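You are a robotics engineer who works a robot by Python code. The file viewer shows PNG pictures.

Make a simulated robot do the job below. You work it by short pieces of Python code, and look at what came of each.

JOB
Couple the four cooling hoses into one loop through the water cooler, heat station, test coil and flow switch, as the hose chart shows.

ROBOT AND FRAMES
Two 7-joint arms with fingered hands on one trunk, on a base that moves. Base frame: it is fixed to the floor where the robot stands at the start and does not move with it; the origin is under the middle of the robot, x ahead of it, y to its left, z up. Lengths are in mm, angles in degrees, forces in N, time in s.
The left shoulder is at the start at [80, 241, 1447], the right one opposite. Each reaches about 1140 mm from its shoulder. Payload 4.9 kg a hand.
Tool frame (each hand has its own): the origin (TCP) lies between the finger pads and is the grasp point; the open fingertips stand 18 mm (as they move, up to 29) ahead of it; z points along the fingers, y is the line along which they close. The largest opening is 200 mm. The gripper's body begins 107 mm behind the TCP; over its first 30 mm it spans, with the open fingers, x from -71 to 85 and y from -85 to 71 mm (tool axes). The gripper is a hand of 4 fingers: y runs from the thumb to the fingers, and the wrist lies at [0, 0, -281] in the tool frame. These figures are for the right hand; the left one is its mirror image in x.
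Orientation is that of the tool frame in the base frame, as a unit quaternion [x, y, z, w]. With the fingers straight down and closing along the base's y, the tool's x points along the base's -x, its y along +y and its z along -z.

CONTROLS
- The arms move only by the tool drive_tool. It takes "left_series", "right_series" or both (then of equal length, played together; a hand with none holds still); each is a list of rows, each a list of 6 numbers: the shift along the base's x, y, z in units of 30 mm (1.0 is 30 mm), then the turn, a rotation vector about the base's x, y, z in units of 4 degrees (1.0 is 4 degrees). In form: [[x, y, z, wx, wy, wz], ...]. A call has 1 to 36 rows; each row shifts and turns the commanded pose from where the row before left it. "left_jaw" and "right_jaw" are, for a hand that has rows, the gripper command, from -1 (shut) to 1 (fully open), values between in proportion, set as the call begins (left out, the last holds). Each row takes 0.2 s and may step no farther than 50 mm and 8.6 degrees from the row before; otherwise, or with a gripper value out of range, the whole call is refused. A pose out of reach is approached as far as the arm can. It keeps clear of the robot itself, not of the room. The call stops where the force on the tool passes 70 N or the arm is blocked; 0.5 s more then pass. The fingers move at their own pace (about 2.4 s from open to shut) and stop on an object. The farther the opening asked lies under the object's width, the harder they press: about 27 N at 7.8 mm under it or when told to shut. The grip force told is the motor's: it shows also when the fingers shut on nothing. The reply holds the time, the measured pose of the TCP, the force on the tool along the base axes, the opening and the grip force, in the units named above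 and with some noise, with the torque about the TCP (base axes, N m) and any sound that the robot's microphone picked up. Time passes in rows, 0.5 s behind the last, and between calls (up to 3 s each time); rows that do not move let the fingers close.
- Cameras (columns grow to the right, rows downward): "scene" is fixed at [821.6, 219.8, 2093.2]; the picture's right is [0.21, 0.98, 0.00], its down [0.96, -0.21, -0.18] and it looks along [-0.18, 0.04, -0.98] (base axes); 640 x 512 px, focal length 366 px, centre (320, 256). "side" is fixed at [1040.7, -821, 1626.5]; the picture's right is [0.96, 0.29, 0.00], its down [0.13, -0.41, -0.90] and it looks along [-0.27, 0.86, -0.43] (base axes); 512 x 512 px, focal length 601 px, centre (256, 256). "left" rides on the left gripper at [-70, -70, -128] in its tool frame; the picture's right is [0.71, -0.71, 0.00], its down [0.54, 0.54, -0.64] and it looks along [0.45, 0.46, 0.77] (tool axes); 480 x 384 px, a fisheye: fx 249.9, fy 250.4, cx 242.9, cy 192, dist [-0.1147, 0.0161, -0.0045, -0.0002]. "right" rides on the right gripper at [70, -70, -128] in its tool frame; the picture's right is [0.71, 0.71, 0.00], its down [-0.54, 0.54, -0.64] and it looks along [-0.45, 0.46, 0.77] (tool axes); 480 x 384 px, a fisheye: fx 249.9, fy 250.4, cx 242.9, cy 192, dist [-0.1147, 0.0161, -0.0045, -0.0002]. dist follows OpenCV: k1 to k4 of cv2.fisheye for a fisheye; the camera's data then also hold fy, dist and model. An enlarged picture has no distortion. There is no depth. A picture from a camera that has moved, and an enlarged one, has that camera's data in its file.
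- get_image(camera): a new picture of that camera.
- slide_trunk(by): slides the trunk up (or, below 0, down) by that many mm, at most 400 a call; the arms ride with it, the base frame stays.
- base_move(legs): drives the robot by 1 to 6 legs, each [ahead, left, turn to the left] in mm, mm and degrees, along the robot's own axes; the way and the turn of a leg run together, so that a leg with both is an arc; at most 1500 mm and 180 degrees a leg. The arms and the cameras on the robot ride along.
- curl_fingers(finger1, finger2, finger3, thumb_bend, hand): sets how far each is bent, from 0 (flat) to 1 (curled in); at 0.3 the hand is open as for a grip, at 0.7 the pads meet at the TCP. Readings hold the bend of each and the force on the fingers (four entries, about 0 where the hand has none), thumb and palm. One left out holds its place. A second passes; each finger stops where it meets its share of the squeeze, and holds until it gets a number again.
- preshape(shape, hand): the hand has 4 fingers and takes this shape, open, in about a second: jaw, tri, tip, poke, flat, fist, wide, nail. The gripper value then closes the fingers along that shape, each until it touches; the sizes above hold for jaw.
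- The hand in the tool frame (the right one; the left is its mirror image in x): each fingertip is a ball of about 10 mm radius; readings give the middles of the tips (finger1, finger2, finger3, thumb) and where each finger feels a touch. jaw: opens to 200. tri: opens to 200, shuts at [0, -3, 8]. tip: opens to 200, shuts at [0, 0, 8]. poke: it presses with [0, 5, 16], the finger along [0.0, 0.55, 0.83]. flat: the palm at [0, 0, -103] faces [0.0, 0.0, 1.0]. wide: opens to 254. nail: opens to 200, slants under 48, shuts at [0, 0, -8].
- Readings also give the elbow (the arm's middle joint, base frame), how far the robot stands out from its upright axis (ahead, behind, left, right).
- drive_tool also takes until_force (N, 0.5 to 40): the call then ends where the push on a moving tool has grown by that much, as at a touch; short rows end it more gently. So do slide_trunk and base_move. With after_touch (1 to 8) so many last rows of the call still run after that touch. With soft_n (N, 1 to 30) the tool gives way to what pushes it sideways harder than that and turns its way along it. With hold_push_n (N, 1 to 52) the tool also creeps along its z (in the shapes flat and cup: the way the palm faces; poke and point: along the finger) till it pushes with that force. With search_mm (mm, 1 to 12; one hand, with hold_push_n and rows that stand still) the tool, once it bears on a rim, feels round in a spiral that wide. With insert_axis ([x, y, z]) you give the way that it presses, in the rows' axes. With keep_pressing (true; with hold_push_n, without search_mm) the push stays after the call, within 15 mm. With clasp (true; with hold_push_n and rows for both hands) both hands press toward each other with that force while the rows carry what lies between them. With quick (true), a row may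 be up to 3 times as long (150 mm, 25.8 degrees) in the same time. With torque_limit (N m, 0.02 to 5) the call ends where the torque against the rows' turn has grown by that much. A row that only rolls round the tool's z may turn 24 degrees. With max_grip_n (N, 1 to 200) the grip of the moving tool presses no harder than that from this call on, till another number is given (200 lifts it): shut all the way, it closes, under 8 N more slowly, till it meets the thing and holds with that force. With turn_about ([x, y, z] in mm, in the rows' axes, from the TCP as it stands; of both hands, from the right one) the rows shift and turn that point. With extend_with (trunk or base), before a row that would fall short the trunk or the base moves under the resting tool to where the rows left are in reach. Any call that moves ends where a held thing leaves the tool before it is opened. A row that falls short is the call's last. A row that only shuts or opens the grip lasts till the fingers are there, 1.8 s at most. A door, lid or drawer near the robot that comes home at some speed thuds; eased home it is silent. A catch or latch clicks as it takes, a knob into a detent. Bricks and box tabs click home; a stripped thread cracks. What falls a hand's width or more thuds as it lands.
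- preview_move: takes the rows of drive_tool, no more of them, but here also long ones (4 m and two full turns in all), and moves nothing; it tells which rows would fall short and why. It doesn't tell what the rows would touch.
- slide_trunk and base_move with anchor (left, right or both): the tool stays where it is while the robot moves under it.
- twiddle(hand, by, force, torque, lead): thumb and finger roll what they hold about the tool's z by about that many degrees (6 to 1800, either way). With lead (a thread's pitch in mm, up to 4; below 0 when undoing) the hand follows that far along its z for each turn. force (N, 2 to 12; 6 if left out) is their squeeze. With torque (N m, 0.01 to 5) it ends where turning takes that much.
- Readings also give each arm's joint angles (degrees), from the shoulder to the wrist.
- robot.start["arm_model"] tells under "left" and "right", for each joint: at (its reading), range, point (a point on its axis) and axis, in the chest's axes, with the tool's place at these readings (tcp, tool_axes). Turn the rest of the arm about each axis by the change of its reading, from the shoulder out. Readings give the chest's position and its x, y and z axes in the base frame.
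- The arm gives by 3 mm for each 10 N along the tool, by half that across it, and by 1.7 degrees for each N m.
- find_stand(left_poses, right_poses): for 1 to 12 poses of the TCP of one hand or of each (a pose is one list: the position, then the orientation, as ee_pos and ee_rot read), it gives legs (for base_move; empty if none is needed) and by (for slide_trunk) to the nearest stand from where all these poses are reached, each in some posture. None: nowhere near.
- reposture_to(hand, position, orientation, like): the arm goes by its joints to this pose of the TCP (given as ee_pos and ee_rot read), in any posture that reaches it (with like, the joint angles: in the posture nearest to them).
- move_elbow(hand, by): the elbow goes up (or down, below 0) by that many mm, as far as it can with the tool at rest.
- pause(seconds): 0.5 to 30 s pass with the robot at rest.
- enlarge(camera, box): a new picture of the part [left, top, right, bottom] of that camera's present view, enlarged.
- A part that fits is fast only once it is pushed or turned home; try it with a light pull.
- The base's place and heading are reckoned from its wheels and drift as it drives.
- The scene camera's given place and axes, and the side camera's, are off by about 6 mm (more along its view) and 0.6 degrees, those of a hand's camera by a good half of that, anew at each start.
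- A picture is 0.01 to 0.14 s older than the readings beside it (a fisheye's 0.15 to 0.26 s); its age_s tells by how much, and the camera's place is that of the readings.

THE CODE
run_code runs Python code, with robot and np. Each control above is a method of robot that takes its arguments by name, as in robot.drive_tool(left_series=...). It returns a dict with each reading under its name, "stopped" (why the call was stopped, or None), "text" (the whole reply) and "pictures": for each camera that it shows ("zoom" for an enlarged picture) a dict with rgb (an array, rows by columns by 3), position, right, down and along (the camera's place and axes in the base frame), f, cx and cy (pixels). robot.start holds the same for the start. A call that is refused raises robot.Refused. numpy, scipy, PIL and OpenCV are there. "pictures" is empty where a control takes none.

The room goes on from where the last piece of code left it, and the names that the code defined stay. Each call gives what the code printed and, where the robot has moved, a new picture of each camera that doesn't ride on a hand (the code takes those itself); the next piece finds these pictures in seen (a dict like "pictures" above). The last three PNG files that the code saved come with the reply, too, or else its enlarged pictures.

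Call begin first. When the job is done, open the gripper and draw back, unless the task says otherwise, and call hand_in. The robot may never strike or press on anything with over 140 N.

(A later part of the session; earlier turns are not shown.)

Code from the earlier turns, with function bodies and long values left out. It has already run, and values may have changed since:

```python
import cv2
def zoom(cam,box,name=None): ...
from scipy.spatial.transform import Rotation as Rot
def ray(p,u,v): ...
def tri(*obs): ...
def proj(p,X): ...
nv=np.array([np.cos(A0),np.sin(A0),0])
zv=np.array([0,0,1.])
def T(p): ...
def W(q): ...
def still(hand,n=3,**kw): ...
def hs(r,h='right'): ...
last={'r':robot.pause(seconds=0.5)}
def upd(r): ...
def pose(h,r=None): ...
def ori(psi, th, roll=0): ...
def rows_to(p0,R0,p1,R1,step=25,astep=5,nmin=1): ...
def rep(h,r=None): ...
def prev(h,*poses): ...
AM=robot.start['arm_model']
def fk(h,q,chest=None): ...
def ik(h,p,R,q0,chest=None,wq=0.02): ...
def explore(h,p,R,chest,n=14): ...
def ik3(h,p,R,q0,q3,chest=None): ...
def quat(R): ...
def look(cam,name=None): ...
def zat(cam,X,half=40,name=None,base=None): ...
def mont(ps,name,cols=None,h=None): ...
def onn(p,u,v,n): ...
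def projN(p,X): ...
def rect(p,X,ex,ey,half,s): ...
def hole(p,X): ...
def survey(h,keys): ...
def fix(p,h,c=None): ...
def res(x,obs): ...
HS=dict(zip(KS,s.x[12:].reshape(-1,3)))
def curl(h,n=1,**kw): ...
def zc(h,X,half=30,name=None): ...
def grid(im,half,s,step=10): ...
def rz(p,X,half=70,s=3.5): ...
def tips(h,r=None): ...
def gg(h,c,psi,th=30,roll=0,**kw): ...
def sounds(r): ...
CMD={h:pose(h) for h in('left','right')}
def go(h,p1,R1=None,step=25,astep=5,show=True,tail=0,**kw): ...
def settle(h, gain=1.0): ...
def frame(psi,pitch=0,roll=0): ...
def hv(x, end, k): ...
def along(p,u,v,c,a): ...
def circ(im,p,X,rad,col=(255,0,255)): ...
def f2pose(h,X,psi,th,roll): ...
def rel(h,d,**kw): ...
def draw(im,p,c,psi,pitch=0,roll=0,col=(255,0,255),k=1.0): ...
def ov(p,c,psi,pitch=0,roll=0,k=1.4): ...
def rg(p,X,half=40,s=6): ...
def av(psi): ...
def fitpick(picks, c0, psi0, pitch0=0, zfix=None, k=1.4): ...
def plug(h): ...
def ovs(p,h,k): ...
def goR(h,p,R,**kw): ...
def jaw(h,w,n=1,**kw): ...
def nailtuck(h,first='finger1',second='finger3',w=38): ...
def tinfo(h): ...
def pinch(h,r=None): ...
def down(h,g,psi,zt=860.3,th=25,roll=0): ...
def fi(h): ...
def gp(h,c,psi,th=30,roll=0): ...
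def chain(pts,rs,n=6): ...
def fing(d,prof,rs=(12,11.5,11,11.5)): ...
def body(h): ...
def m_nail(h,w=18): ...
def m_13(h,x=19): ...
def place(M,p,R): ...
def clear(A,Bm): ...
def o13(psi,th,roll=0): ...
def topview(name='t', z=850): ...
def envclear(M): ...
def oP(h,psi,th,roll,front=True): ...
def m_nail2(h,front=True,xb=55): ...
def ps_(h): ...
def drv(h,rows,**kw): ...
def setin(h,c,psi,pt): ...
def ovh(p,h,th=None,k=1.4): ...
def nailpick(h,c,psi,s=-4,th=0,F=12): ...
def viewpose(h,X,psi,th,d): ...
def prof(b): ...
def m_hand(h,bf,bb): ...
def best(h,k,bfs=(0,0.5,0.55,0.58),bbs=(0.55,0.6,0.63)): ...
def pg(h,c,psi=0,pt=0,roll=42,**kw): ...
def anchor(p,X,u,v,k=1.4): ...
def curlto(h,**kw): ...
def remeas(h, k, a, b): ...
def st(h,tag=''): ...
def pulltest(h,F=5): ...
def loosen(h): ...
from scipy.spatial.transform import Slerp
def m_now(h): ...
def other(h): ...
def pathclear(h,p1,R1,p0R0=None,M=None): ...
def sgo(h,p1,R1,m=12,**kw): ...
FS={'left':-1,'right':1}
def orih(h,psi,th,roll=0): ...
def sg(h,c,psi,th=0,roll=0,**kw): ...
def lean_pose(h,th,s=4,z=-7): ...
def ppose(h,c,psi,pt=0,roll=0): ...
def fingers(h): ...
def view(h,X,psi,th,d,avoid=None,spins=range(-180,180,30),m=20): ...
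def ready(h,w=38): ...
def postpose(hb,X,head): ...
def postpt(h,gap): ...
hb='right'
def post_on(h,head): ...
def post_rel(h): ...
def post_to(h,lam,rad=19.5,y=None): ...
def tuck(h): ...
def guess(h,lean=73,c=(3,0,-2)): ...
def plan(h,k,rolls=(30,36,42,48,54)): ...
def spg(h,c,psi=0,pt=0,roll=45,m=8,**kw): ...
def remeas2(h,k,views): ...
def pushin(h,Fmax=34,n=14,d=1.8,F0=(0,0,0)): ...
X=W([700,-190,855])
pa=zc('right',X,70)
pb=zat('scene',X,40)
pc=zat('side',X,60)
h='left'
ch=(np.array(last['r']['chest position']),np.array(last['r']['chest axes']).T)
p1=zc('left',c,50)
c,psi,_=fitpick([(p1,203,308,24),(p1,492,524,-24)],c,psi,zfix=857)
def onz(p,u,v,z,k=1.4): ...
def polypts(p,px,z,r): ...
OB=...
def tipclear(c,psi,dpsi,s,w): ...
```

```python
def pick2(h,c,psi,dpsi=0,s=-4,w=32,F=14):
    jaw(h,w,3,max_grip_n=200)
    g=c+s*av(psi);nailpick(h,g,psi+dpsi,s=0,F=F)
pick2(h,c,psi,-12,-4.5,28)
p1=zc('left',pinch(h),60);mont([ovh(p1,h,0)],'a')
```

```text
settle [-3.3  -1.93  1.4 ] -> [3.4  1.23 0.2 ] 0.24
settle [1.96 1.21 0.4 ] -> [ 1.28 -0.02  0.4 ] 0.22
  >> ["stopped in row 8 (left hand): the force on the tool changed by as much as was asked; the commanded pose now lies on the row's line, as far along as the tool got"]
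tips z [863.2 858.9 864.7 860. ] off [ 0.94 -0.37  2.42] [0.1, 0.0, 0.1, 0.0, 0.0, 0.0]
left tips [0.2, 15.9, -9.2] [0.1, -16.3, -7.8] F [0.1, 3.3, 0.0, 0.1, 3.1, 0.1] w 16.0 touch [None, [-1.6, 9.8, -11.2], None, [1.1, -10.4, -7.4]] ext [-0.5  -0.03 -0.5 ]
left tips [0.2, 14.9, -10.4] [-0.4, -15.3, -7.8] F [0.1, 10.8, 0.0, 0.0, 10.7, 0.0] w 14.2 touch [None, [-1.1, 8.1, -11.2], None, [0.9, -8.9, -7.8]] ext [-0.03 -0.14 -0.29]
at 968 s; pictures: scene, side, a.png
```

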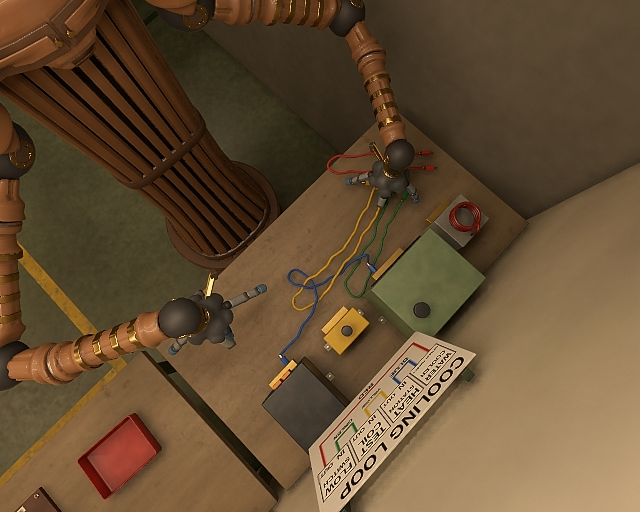

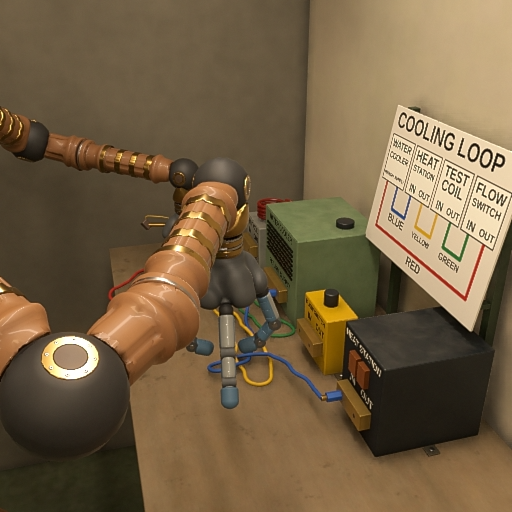

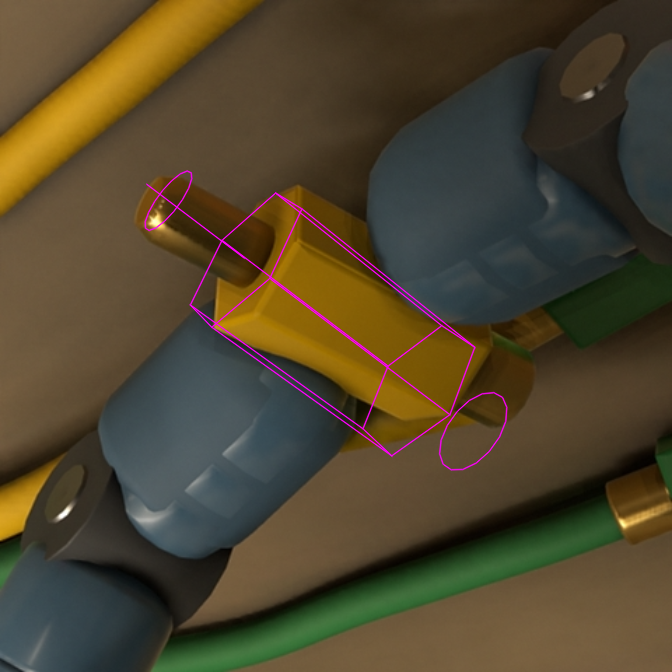

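```python
sg(h,W([630,190,965]),-151,step=12)
sg(h,W([630,60,975]),-80,step=15)
sg(h,W([640,-100,975]),-10,step=15)
PV=W([640,-230,970])
sg(h,PV,10,step=15);ps_(h)
prev(h,gp(h,PV,10,0,-75),gp(h,PV,10,46,-75))
for th in(0,46):print(envclear(place(m_now(h),*gp(h,PV,10,th,-75))))
```

```text
left t 969.9 pinch [630.68 188.48 964.3 ] err [ 1.13 -1.41 -0.9 ] 0.2 F [-0.22 -0.34  0.2 ] elb [ 270.  395. 1258.] q [ 76.  66. -99. 110.  64. -90. -25.]
left t 973.4 pinch [630.76  58.2  973.7 ] err [ 0.84 -1.31 -1.5 ] 0.4 F [ 0.62 -0.52  0.3 ] elb [ 317.  336. 1196.] q [  66.   57.  -94.  114.   57. -100.   57.]
left t 977.6 pinch [ 640.82 -101.57  972.9 ] err [ 0.42 -1.35 -2.3 ] 0.3 F [-0.34  0.58 -0.2 ] elb [ 413.  244. 1183.] q [  46.   54.  -90.  111.   56. -102.  142.]
Traceback (most recent call last):
  File "code112", line 5, in <module>
    sg(h,PV,10,step=15);ps_(h)
    ~~^^^^^^^^^^^^^^^^^
  File "code79", line 24, in sg
    def sg(h,c,psi,th=0,roll=0,**kw): return sgo(h,*gp(h,c,psi,th,roll),**kw)
                                             ~~~^^^^^^^^^^^^^^^^^^^^^^^^^^^^^
  File "code79", line 18, in sgo
    if e[1]<m or o<m: raise RuntimeError(f'path too tight {e} other hand {o}')
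                      ^^^^^^^^^^^^^^^^^^^^^^^^^^^^^^^^^^^^^^^^^^^^^^^^^^^^^^^^
RuntimeError: path too tight ('b2', 59.1) other hand 3.8
at 978 s; pictures: scene, side
```

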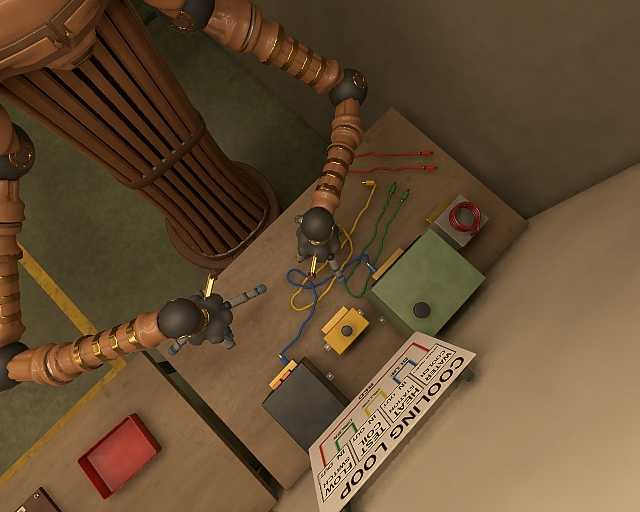

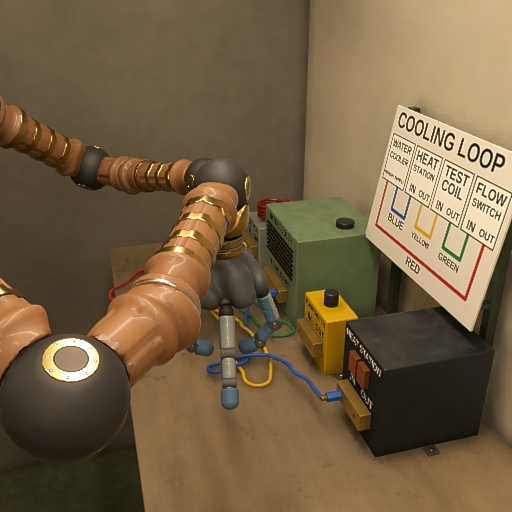

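```python
sg('right',W([660,-520,1060]),100)
prev(h,gp(h,W([640,-130,975]),-5,0,-45),gp(h,PV,10,0,-75),gp(h,PV,10,46,-75))
for th in(0,46):print(envclear(place(m_now(h),*gp(h,PV,10,th,-75))))
sg(h,W([640,-130,975]),-5,0,-45,step=15)
sg(h,PV,10,0,-75,step=15);settle(h,0.7);ps_(h)
sgo(hb,*postpose(hb,postpt(h,60),120),m=10)
p1=zc('left',pinch(h),60);mont([ovh(p1,h,0)],'a')
```

```text
right t 979.8 pinch [ 656.11 -520.71 1056.6 ] err [-3.8  -0.46 -3.2 ] 0.7 F [-0.45  0.41  0.1 ] elb [ 363. -818. 1313.] q [ 60.  73. -92. 113.  74. -94.  42.]
every row is in reach
left fingertips at the last pose, as now bent (base frame): [[678.0, 276.0, 992.0], [658.0, 158.0, 957.0], [671.0, 42.0, 948.0], [664.0, 152.0, 987.0]]
[('table', 54.7), ('b2', 62.0), ('flow', 68.9)]
[('table', 51.4), ('flow', 118.6), ('b2', 119.1)]
left t 982.2 pinch [ 639.88 -130.17  974.41] err [-0.59 -0.15 -0.84] 0.2 F [-0.85 -0.76 -0.4 ] elb [ 286.  235. 1086.] q [ 64.  36. -82. 104.  78. -85. 118.]
left t 984.8 pinch [ 640.08 -231.97  969.98] err [-0.34 -2.19 -0.23] 0.4 F [-0.72 -0.01 -0.8 ] elb [ 183.  100. 1010.] q [ 82.  12. -90. 100.  83. -73. 106.]
settle [-0.37 -2.06 -0.33] -> [ 0.15  0.95 -0.73] 0.24
left tips [-0.5, 15.0, -8.6] [-0.4, -15.3, -7.8] F [0.0, 10.7, 0.0, 0.1, 10.4, 0.1] w 13.2 touch [None, [-0.7, 7.6, -10.3], None, [0.8, -8.8, -8.2]] ext [-0.69 -0.15 -0.5 ]
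right t 988.7 pinch [ 706.35 -429.54  943.9 ] err [-0.42  1.97 -1.63] 0.7 F [-0.13 -0.75 -0.3 ] elb [ 430. -745. 1271.] q [ 46.  68. -99.  98.  67. -84.  24.]
at 989 s; pictures: scene, side, a.png
```

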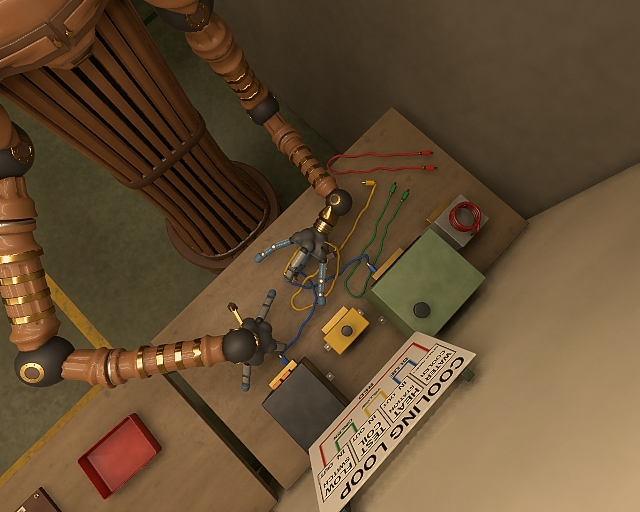

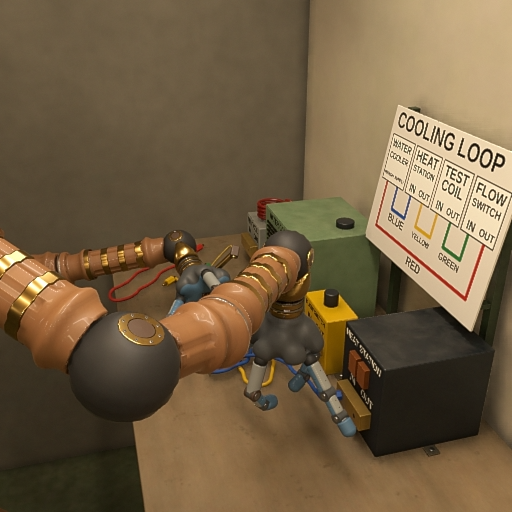

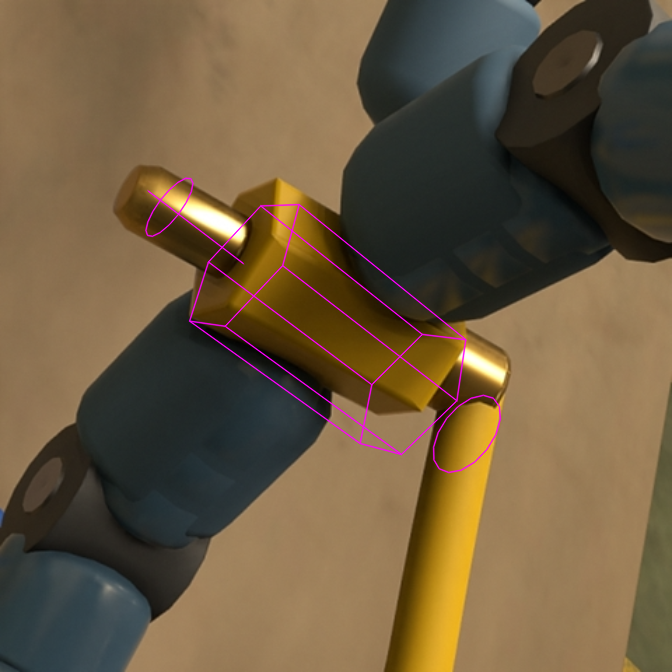

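```python
def post_on(h,head,g0=16):
    hb=other(h)
    go(hb,*postpose(hb,postpt(h,g0),head),step=10,tail=1,show=False);settle(hb,0.7)
    r=go(hb,*postpose(hb,postpt(h,-2),head),step=1.5,until_force=1.5,show=False)
    print('post',post_rel(h),'F',T(r[hb+'_ft_force']));ps_(h)
def swing(h,PV,psi,roll,steps,rad=18):
    hb=other(h);ims=[]
    for th,lam in steps:
        r=gg(h,PV,psi,th,roll,astep=2.5,show=False)
        post_to(h,lam,rad=rad,y=0);ims.append(ovh(zc(h,pinch(h),60),h,lam,k=1))
        F=np.linalg.norm(last['r'][hb+'_mean force'])
        if F>9 or last['r'][h+'_finger forces'][1]<3: print('check');break
        if F<1.2 and lam>30: print('free');break
    mont(ims,'a',cols=3)
post_on(h,120)
swing(h,PV,10,-75,[(10,8),(22,20),(34,32)])
```

```text
settle [ 0.04  0.89 -3.55] -> [-1.39 -0.21  1.05] 0.45
post [20.37 -0.12 18.56] F [ 0.45 -0.41 -0.7 ]
left tips [-1.0, 14.9, -10.3] [-0.4, -15.3, -7.8] F [0.1, 11.5, 0.0, 0.1, 11.2, 0.0] w 13.6 touch [None, [-0.4, 7.7, -9.9], None, [1.4, -9.4, -7.9]] ext [-0.17  0.11 -0.5 ]
8 post [21.76  0.97 12.44] F [-0.21 -2.26 -1.28] 3.8
left tips [0.4, 14.9, -9.0] [-0.4, -15.3, -7.8] F [0.0, 12.1, 0.0, 0.0, 13.6, 0.0] w 13.2 touch [None, [-0.7, 8.3, -10.1], None, [1.0, -9.9, -7.9]] ext [0.15 2.   1.33]
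20 post [21.72  1.35 13.26] F [ 0.85 -3.54 -2.68] 5.6
left tips [0.0, 15.0, -10.1] [-0.4, -15.3, -7.8] F [0.0, 12.7, 0.1, 0.0, 15.0, 0.0] w 13.5 touch [None, [-0.9, 7.8, -10.1], None, [2.4, -9.4, -8.4]] ext [-0.91  3.18  2.84]
32 post [23.68  2.73  7.95] F [ 1.74 -5.21 -3.97] 6.8
left tips [1.4, 14.8, -9.5] [0.3, -16.6, -9.3] F [0.0, 14.0, 0.0, 0.0, 15.6, 0.0] w 13.7 touch [None, [-0.7, 8.4, -8.0], None, [1.2, -9.3, -8.6]] ext [-1.89  5.01  3.8 ]
at 1003 s; pictures: scene, side, a.png
```

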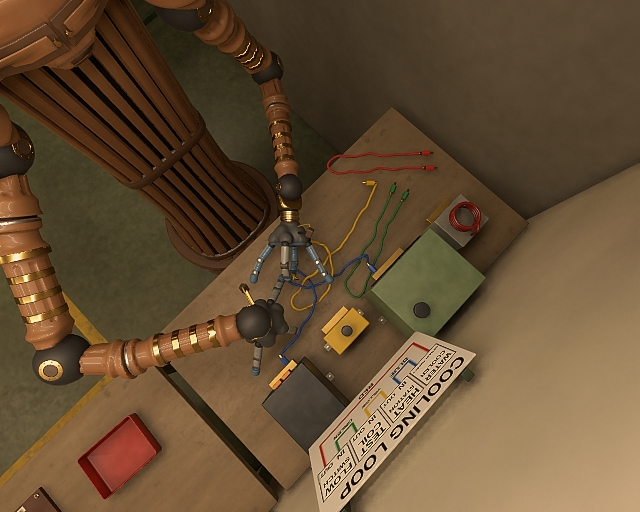

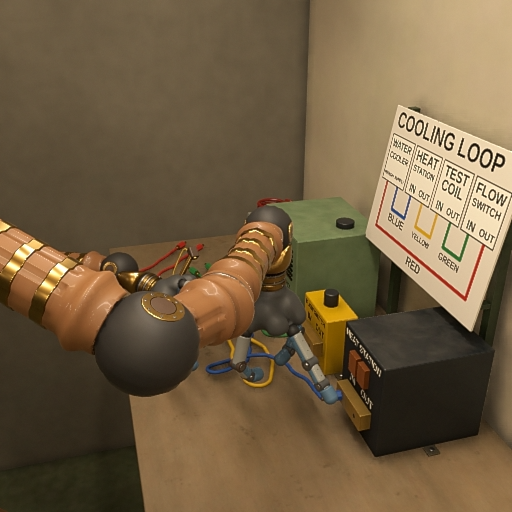

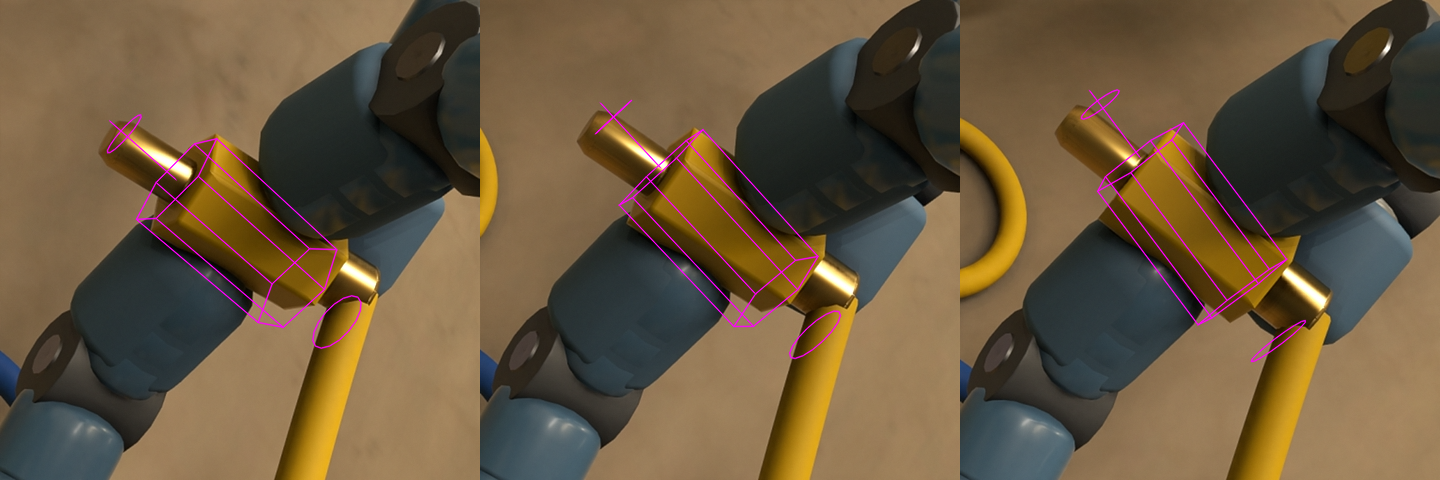

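```python
def swing(h,PV,psi,roll,steps,rad=18,y=0):
    hb=other(h);ims=[]
    for th,lam in steps:
        r=gg(h,PV,psi,th,roll,astep=2.5,show=False)
        post_to(h,lam,rad=rad,y=y);ims.append(ovh(zc(h,pinch(h),60),h,lam,k=1))
        F=np.linalg.norm(last['r'][hb+'_mean force'])
        if F>9.5 or last['r'][h+'_finger forces'][1]<3: print('check');break
        if F<1.2 and lam>30: print('free');break
    mont(ims,'a',cols=3)
swing(h,PV,10,-75,[(42,40),(46,50),(46,60)],rad=19,y=-3)
```

```text
40 post [27.3  -0.89  0.14] F [ 2.21 -4.34 -4.72] 6.8
left tips [1.9, 14.7, -9.6] [0.0, -15.0, -9.1] F [0.1, 14.3, 0.1, 0.0, 16.0, 0.1] w 13.7 touch [None, [-0.8, 7.9, -7.1], None, [0.3, -9.9, -9.4]] ext [-2.53  4.77  4.99]
50 post [24.77 -2.02 -3.47] F [ 0.21 -4.18 -3.01] 5.8
left tips [1.9, 14.7, -9.6] [0.0, -15.0, -9.1] F [0.0, 14.9, 0.1, 0.1, 14.4, 0.0] w 13.5 touch [None, [0.0, 8.4, -7.1], None, [0.8, -9.4, -10.6]] ext [-0.43  4.59  3.  ]
60 post [26.08 -3.46 -9.66] F [ 0.82 -5.14 -3.7 ] 5.7
left tips [1.9, 14.7, -9.6] [-0.8, -16.2, -8.4] F [0.0, 16.3, 0.0, 0.1, 14.4, 0.0] w 13.5 touch [None, [0.4, 7.9, -7.0], None, [0.7, -8.9, -10.2]] ext [-1.57  4.89  3.52]
at 1011 s; pictures: scene, side, a.png
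```

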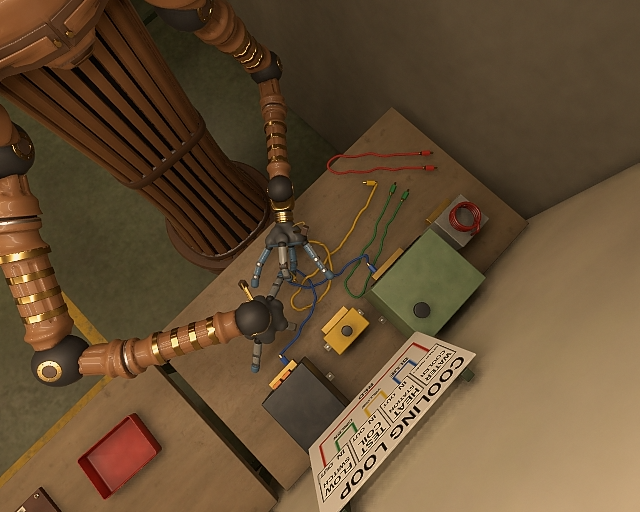

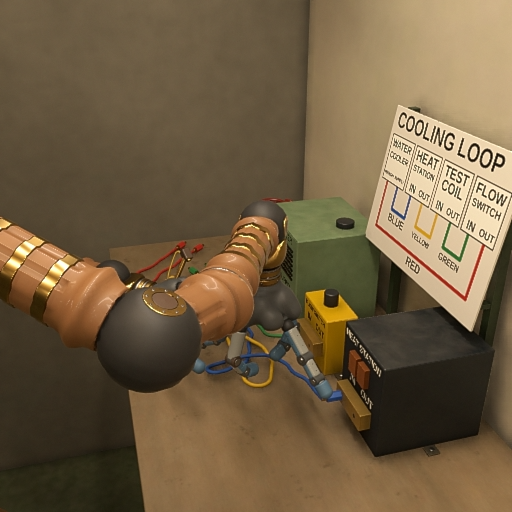

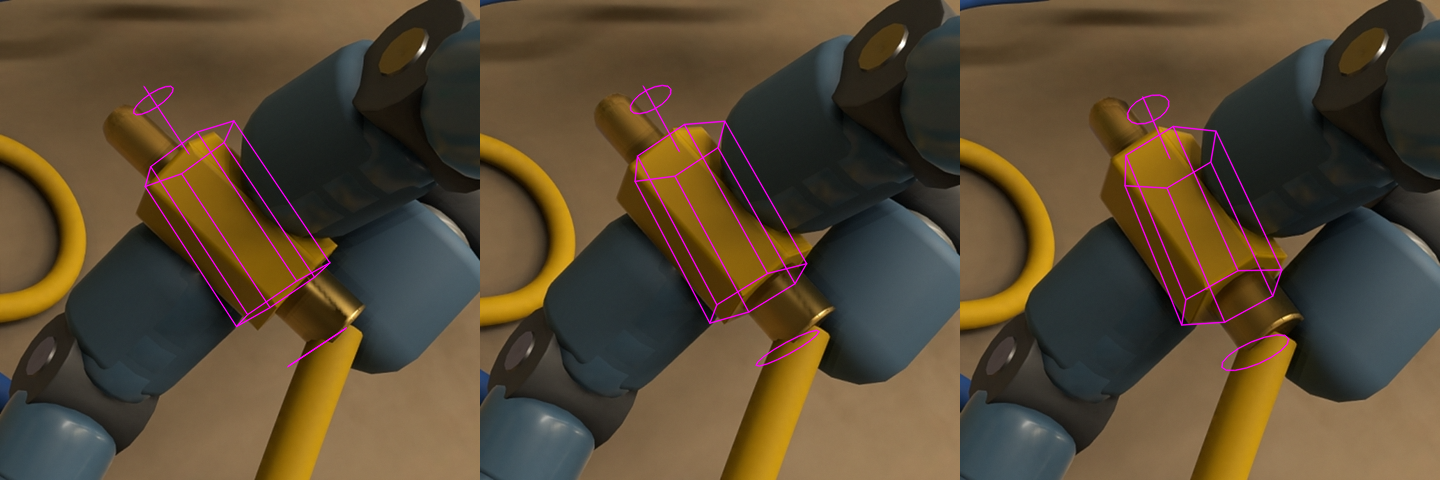

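```python
def post_off(h):
    hb=other(h);p,R=pose(h)
    go(hb,CMD[hb][0]+R@np.array([-FS[h]*25.,0,22]),CMD[hb][1],step=8,show=False)
    rel(hb,[10,-70 if hb=='right' else 70,30],show=False)
    drv(h,[[0]*6]*5,**{h+'_jaw':-1},max_grip_n=200);ps_(h)
swing(h,PV,10,-75,[(46,69),(46,77)],rad=19,y=-4)
post_off(h)
p1=zc('left',pinch(h),60);mont([ovh(p1,h,72)],'b')
```

```text
69 post [ 19.09 -11.36 -16.29] F [-0.5  -2.29  1.5 ] 2.4
left tips [0.4, 16.5, -7.7] [0.7, -14.2, -8.7] F [0.0, 13.7, 0.0, 0.0, 11.2, 0.1] w 12.4 touch [None, [0.2, 8.4, -8.3], None, [-1.0, -7.1, -6.4]] ext [ 0.38  1.8  -1.58]
77 post [23.14  6.99 -6.55] F [-1.05 -1.58  2.33] 0.0
left tips [-1.0, 16.1, -8.8] [0.7, -14.2, -8.7] F [0.0, 12.5, 0.0, 0.0, 11.9, 0.0] w 12.3 touch [None, [0.2, 9.1, -7.7], None, [-0.9, -7.5, -7.9]] ext [ 1.2   1.55 -2.81]
left tips [-0.4, 16.1, -8.7] [0.7, -14.2, -8.7] F [0.1, 23.2, 0.1, 0.1, 22.6, 0.1] w 12.0 touch [None, [-1.3, 8.9, -5.8], None, [-2.2, -7.1, -7.3]] ext [-0.01 -0.1  -0.03]
at 1021 s; pictures: scene, side, a.png, b.png
```

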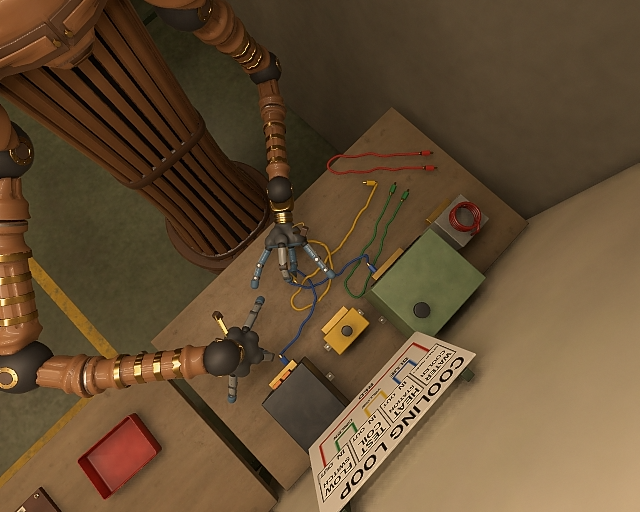

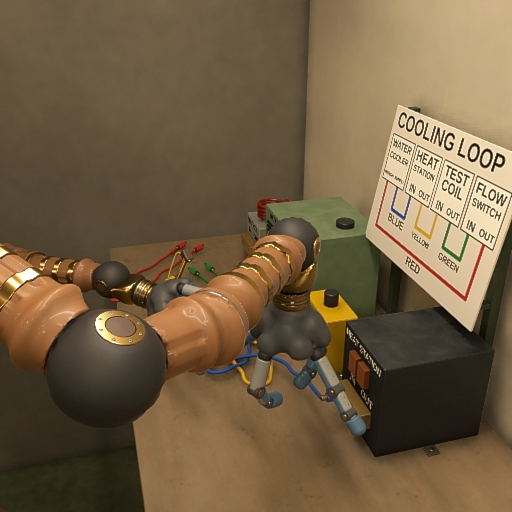

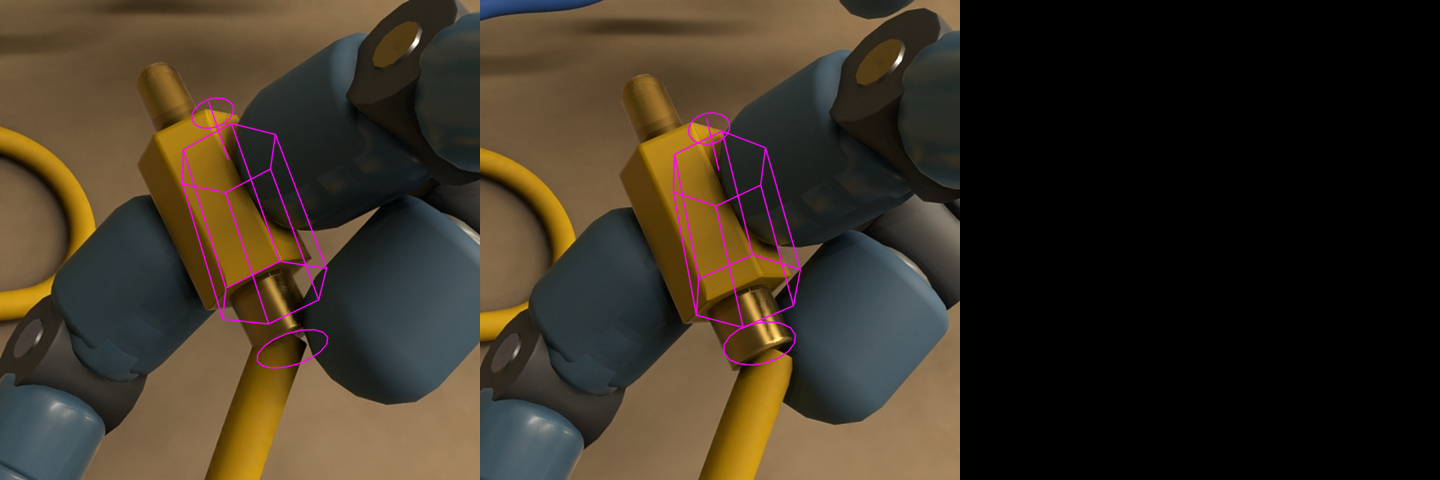

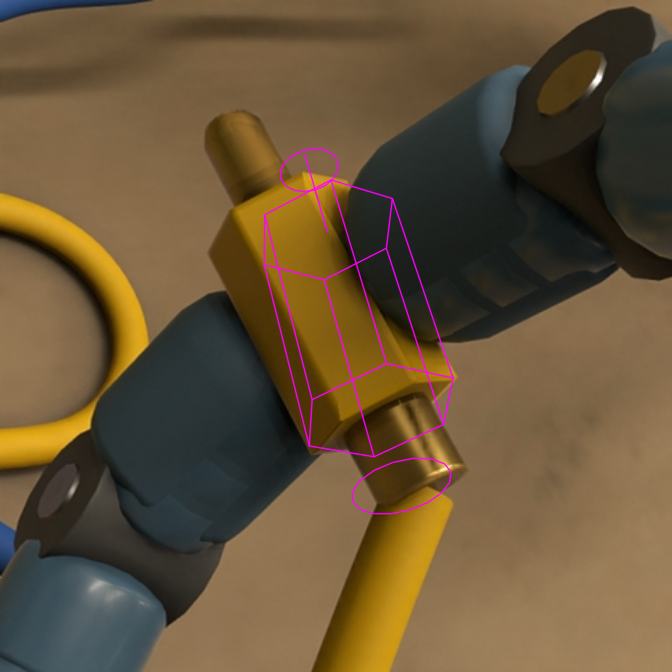

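```python
view('right',pinch(h),120,50,300)
p1=zc('left',pinch(h),60);p2=zc('right',pinch(h),34)
mont([ovh(p1,h,60),ovh(p2,h,60)],'a')
```

```text
view spin -180
right t 1023.3 pinch [ 739.68 -350.37 1059.06] err [ 0.09 -2.77  0.18] 0.5 F [ 0.12 -0.55 -0.4 ] elb [ 452. -685. 1243.] q [ 38.  62. -76.  70. 109. -94.  -0.]
at 1023 s; pictures: scene, side, a.png
```

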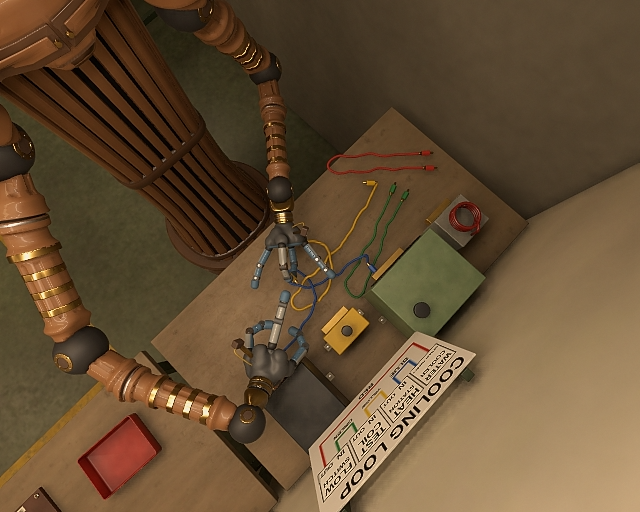

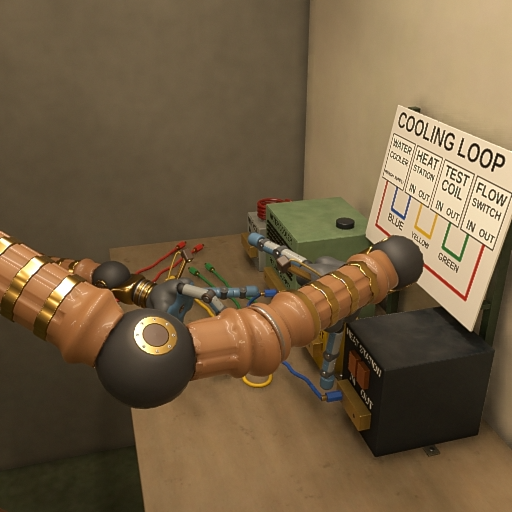

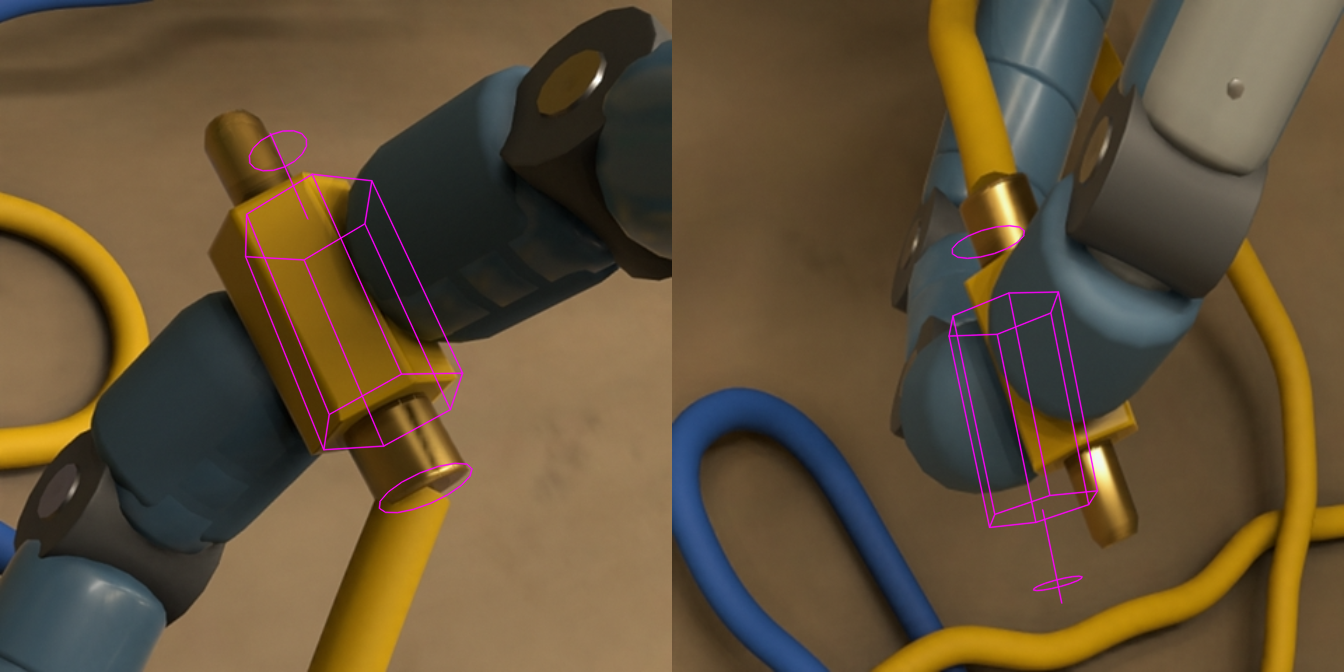

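```python
guess(h,55,(-2,0,-4))
c1,ps1,pt1=fitpick([(p1,238,138,24),(p1,420,488,-24),(p2,440,525,24),(p2,323,188,-24)],*plug(h));setin(h,c1,ps1,pt1)
mont([ovh(p1,h),ovh(p2,h)],'a');ps_(h)
```

```text
fit [ 645.55 -223.72  973.16] [ 0.13 -2.29] res 2.12
in hand [ -6.07  -2.23 -10.53] [-0.64 -0.    0.77] lean 50.2
left tips [-0.4, 16.1, -8.7] [0.7, -14.2, -8.7] F [0.0, 23.3, 0.0, 0.0, 22.7, 0.0] w 12.0 touch [None, [-1.1, 8.8, -6.5], None, [-1.6, -7.1, -6.5]] ext [ 0.51 -0.69 -0.5 ]
at 1023 s; pictures: a.png
```

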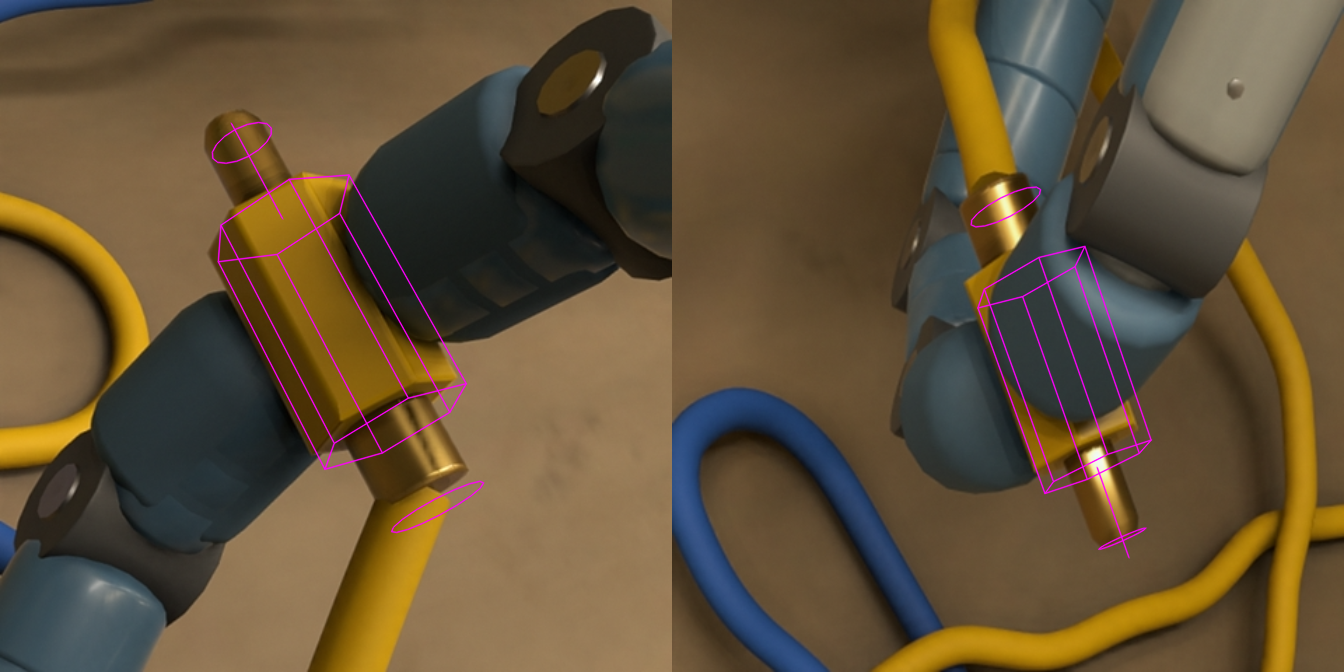

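```python
M=m_hand(h,0,0.6)
for lean,cc in((50,(-4,0,-8)),(60,(-2,0,-6)),(70,(0,0,-4))):
    guess(h,lean,cc)
    for ro in(-30,-42,-54,-66):
        print(lean,ro,envclear(place(M,*ppose(h,HS['heatOUT']-14*nv,0,0,ro))))
setin(h,c1,ps1,pt1)
```

```text
50 -30 [('heat', -9.2), ('b1', 4.1), ('table', 10.7)]
50 -42 [('b1', 4.1), ('heat', 8.6), ('table', 15.7)]
50 -54 [('b1', 4.1), ('table', 4.7), ('heat', 23.4)]
50 -66 [('table', -6.8), ('b1', 4.1), ('heat', 26.1)]
60 -30 [('heat', -1.8), ('b1', 4.2), ('table', 9.8)]
60 -42 [('b1', 4.2), ('table', 15.1), ('heat', 17.5)]
60 -54 [('table', 2.6), ('b1', 4.2), ('heat', 26.2)]
60 -66 [('table', -8.3), ('b1', 4.2), ('heat', 26.2)]
70 -30 [('heat', 4.2), ('b1', 5.3), ('table', 5.8)]
70 -42 [('b1', 5.3), ('table', 11.6), ('heat', 24.2)]
70 -54 [('table', -0.1), ('b1', 3.3), ('heat', 24.2)]
70 -66 [('table', -10.1), ('b1', 2.2), ('heat', 24.2)]
in hand [ -6.07  -2.23 -10.53] [-0.64 -0.    0.77] lean 50.2
at 1023 s; pictures: none, as the robot has not moved
```

```python
sg('right',W([660,-560,1130]),100,20)
tuck(h)
ch=(np.array(last['r']['chest position']),np.array(last['r']['chest axes']).T);q0=np.array(last['r']['left_joint angles'])
for d in ([0,0,0],[0,0,-150],[0,-150,0],[0,-200,0],[0,-150,-100]):
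    q=q0
    for s in np.linspace(0,1,6)[1:]:
        pA,RA=CMD[h];pB,RB=ppose(h,HS['heatOUT']-10*nv,0,0,-45)
        R=Slerp([0,1],Rot.from_matrix([RA,RB]))(s).as_matrix();q,e=ik(h,pA+(pB-pA)*s,R,q,(ch[0]+W(d),ch[1]))
    print(d,q.round(),round(e,1),T(fk(h,q,(ch[0]+W(d),ch[1]))[2][3]).round())
print(last['r']['text'])
```

```text
right t 1026.5 pinch [ 658.55 -560.26 1129.05] err [-1.32 -0.1  -0.68] 0.5 F [ 0.3   0.28 -0.1 ] elb [ 316. -850. 1312.] q [ 68.  72. -82. 106.  93. -93.  27.]
bend [0.02, 0.73, 0.6, 0.62] [[-140.0, -0.5, -10.1], [0.2, 16.5, -6.8], [35.1, -0.1, 9.2], [-0.5, -11.9, -9.7]] [0.0, 25.3, 0.1, 0.0, 24.7, 0.0]
left tips [0.2, 16.5, -6.8] [-0.5, -11.9, -9.7] F [0.0, 25.3, 0.1, 0.0, 24.7, 0.0] w 125.4 touch [None, [1.2, 9.7, -6.7], None, [0.0, -6.2, -9.5]] ext [-0.43  0.33 -0.05]
[0, 0, 0] [ 107.  -60.  -90.   39. -142.  -51.  138.] 33.3 [ 274. -346. 1218.]
[0, 0, -150] [ 107.  -60. -115.   47. -114.  -64.  119.] 0.1 [ 273. -357. 1085.]
[0, -150, 0] [ 107.  -38. -121.   60.  -94.  -57.  117.] 0.0 [ 243. -410. 1108.]
[0, -200, 0] [ 107.  -32. -125.   69.  -85.  -58.  112.] 0.0 [ 231. -423. 1077.]
[0, -150, -100] [  -4.   55.  -85.   74.   -6. -105.  142.] 0.0 [ 489. -210. 1090.]
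t: 1030.1
left_ee_pos: [672.4, 156.5, 968.0]
left_ee_rot: [-0.467, 0.617, -0.432, 0.463]
left_ft_force: [1.0, 0.5, -0.2]
left_mean force: [-0.54, 0.04, -0.05]
left_ft_torque: [0.06, 0.01, -0.02]
left_gripper_width: 125.4
left_finger_force: 25.2
left_shape: fingers
left_bend: [0.02, 0.73, 0.6, 0.62]
left_finger forces: [0.0, 25.3, 0.1, 0.0, 24.7, 0.0]
left_fingertips: [[-140.0, -0.5, -10.1], [0.2, 16.5, -6.8], [35.1, -0.1, 9.2], [-0.5, -11.9, -9.7]]
left_touch: [-, [1.2, 9.7, -6.7], -, [0.0, -6.2, -9.5]]
left_joint angles: [107.3, 27.3, -141.2, 116.5, 14.8, -15.6, 172.0]
left_elbow: [-18.3, 215.3, 1034.6]
right_ee_pos: [855.5, -109.1, 1121.8]
right_ee_rot: [0.392, 0.903, 0.071, -0.163]
right_ft_force: [-0.1, -0.5, -0.2]
right_mean force: [-0.13, -0.05, 0.15]
right_ft_torque: [0.01, -0.03, 0.0]
right_gripper_width: 37.9
right_finger_force: 0.0
right_shape: nail
right_bend: [0.0, 0.68, 0.0, 0.58]
right_finger forces: [0.1, 0.0, 0.0, 0.0, 0.1, 0.1]
right_fingertips: [[145.8, 0.7, -12.5], [0.1, 28.9, -7.8], [-144.1, 0.0, -11.6], [-0.4, -29.2, -7.8]]
right_joint angles: [67.8, 72.1, -82.3, 106.0, 93.1, -93.1, 26.8]
right_elbow: [727.7, -541.1, 1312.4]
trunk travel left (down, up): [-464.0, 376.0]
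robot x, y, heading: [157.2, -164.7, 32.2]
stands out: [716.0, 300.0, 502.0, 713.0]
chest position: [164.0, -162.3, 1444.4]
chest axes: [[0.8468, 0.5318, -0.0031], [-0.5318, 0.8469, 0.0012], [0.0032, 0.0006, 1.0]]
stops so far: 1
at 1030 s; pictures: scene, side
```

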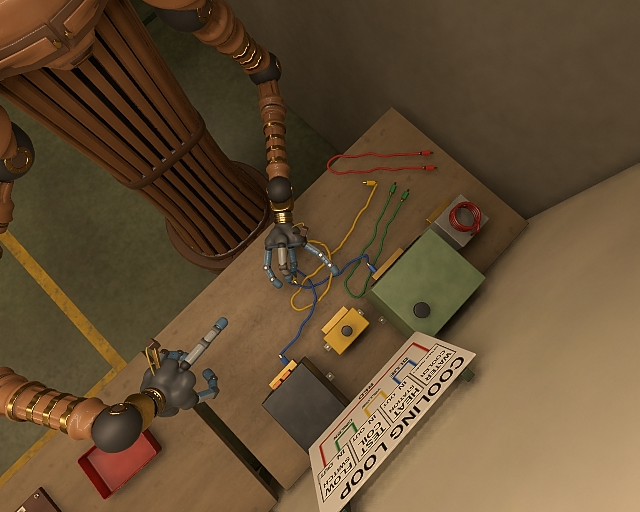

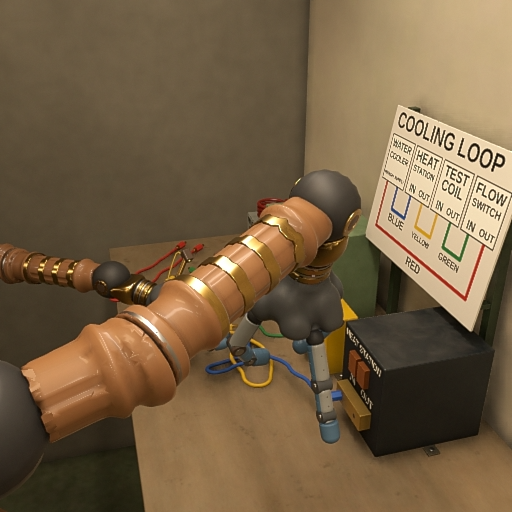

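```python
sg(h,PV,10,20,-65,step=12,astep=3)
sg(h,PV+[0,0,15],-5,20,-30,step=12,astep=4)
print(T(plug(h)[0]),plug(h)[1:])
prev(h,ppose(h,W([680,-280,980]),0,-10,0),ppose(h,W([700,-330,960]),0,0,-45))
prev(h,ppose(h,W([680,-280,980]),0,-10,0),ppose(h,W([700,-330,960]),0,0,-45),ppose(h,HS['heatOUT']-8*nv,0,0,-45))
```

```text
left t 1032.6 pinch [ 644.89 -228.88  968.31] err [ 4.27 -0.46  0.18] 5.9 F [ 0.29 -0.66  0.3 ] elb [ 281.  316. 1151.] q [  70.   51. -118.  113.   66.  -21.  149.]
left t 1035.5 pinch [ 645.06 -228.08  983.39] err [ 4.01 -0.26 -0.89] 6.0 F [ 0.09 -0.41  0.5 ] elb [ 411.  288. 1222.] q [  51.   61. -103.  117.   57.  -59.  159.]
[ 650.09 -230.56  988.8 ] (np.float64(-25.14600820869116), np.float64(-30.73837051080763))
every row is in reach
left fingertips at the last pose, as now bent (base frame): [[877.0, 91.0, 1033.0], [755.0, 120.0, 968.0], [739.0, 126.0, 930.0], [765.0, 100.0, 949.0]]
left hand would fall short: row 6 (row 6: the arm is stretched; short by 19.0 mm and 0.0 degrees; the last pose is in reach with the trunk moved by -50.0 mm; with extend_with the robot looks for a place from which the rows are in reach)
left fingertips at the last pose, as now bent (base frame): [[1058.0, 22.0, 980.0], [936.0, 50.0, 915.0], [920.0, 57.0, 877.0], [946.0, 31.0, 896.0]]
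at 1036 s; pictures: scene, side
```

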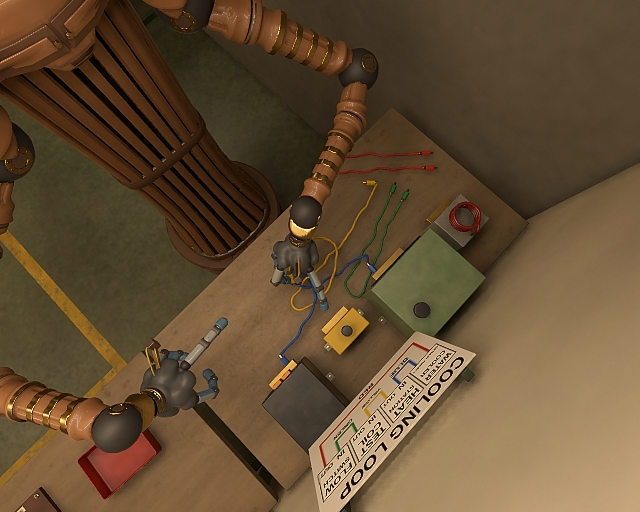

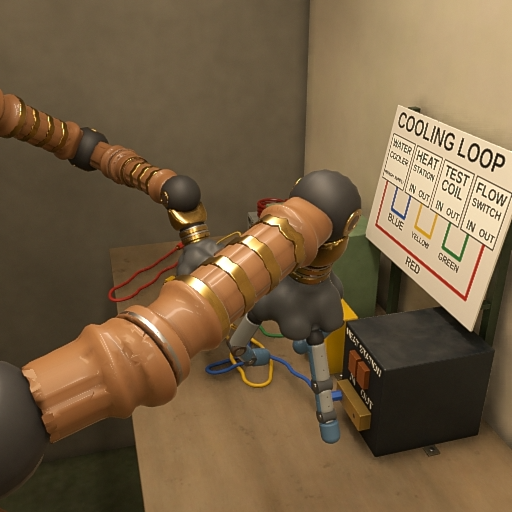

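```python
CMD[h]=pose(h)
spg(h,W([670,-230,985]),0,-10,0,step=12,astep=4)
spg(h,W([690,-240,975]),0,0,-45,step=12,astep=4)
r=upd(robot.base_move(legs=[[0,-160,0]]));sounds(r)
for k in('left','right'):CMD[k]=pose(k)
print(r['robot x, y, heading'],r['stopped'],T(plug(h)[0]),plug(h)[1:],T(r['left_ft_force']));ps_(h)
topview('t')
```

```text
left t 1038.2 plug [ 670.93 -229.26  985.13] -0.3 -10.0 F [-0.99 -0.79 -1.5 ] fing [0.0, 23.7, 0.1, 0.0, 23.8, 0.1] elb [ 396.  172. 1122.] q [  39.   45. -102.  120.    5.  -95.  165.]
left t 1041.0 plug [ 689.18 -238.33  973.7 ] -0.4 -0.2 F [-0.83  0.18  0.5 ] fing [0.0, 23.7, 0.0, 0.0, 23.8, 0.1] elb [ 401.   55. 1092.] q [  17.   38.  -95.  100.  -25. -114.  134.]
[246.2, -301.8, 31.9] None [ 687.24 -401.02  973.81] (np.float64(-0.5037979717041674), np.float64(-0.15107729886232932)) [0.39 0.23 0.  ]
left tips [-0.3, 15.7, -7.4] [-0.2, -13.3, -10.6] F [0.0, 23.5, 0.1, 0.1, 23.8, 0.0] w 125.5 touch [None, [0.1, 9.6, -7.4], None, [-0.1, -6.7, -10.5]] ext [0.39 0.23 0.  ]
at 1043 s; pictures: scene, side, t.png
```

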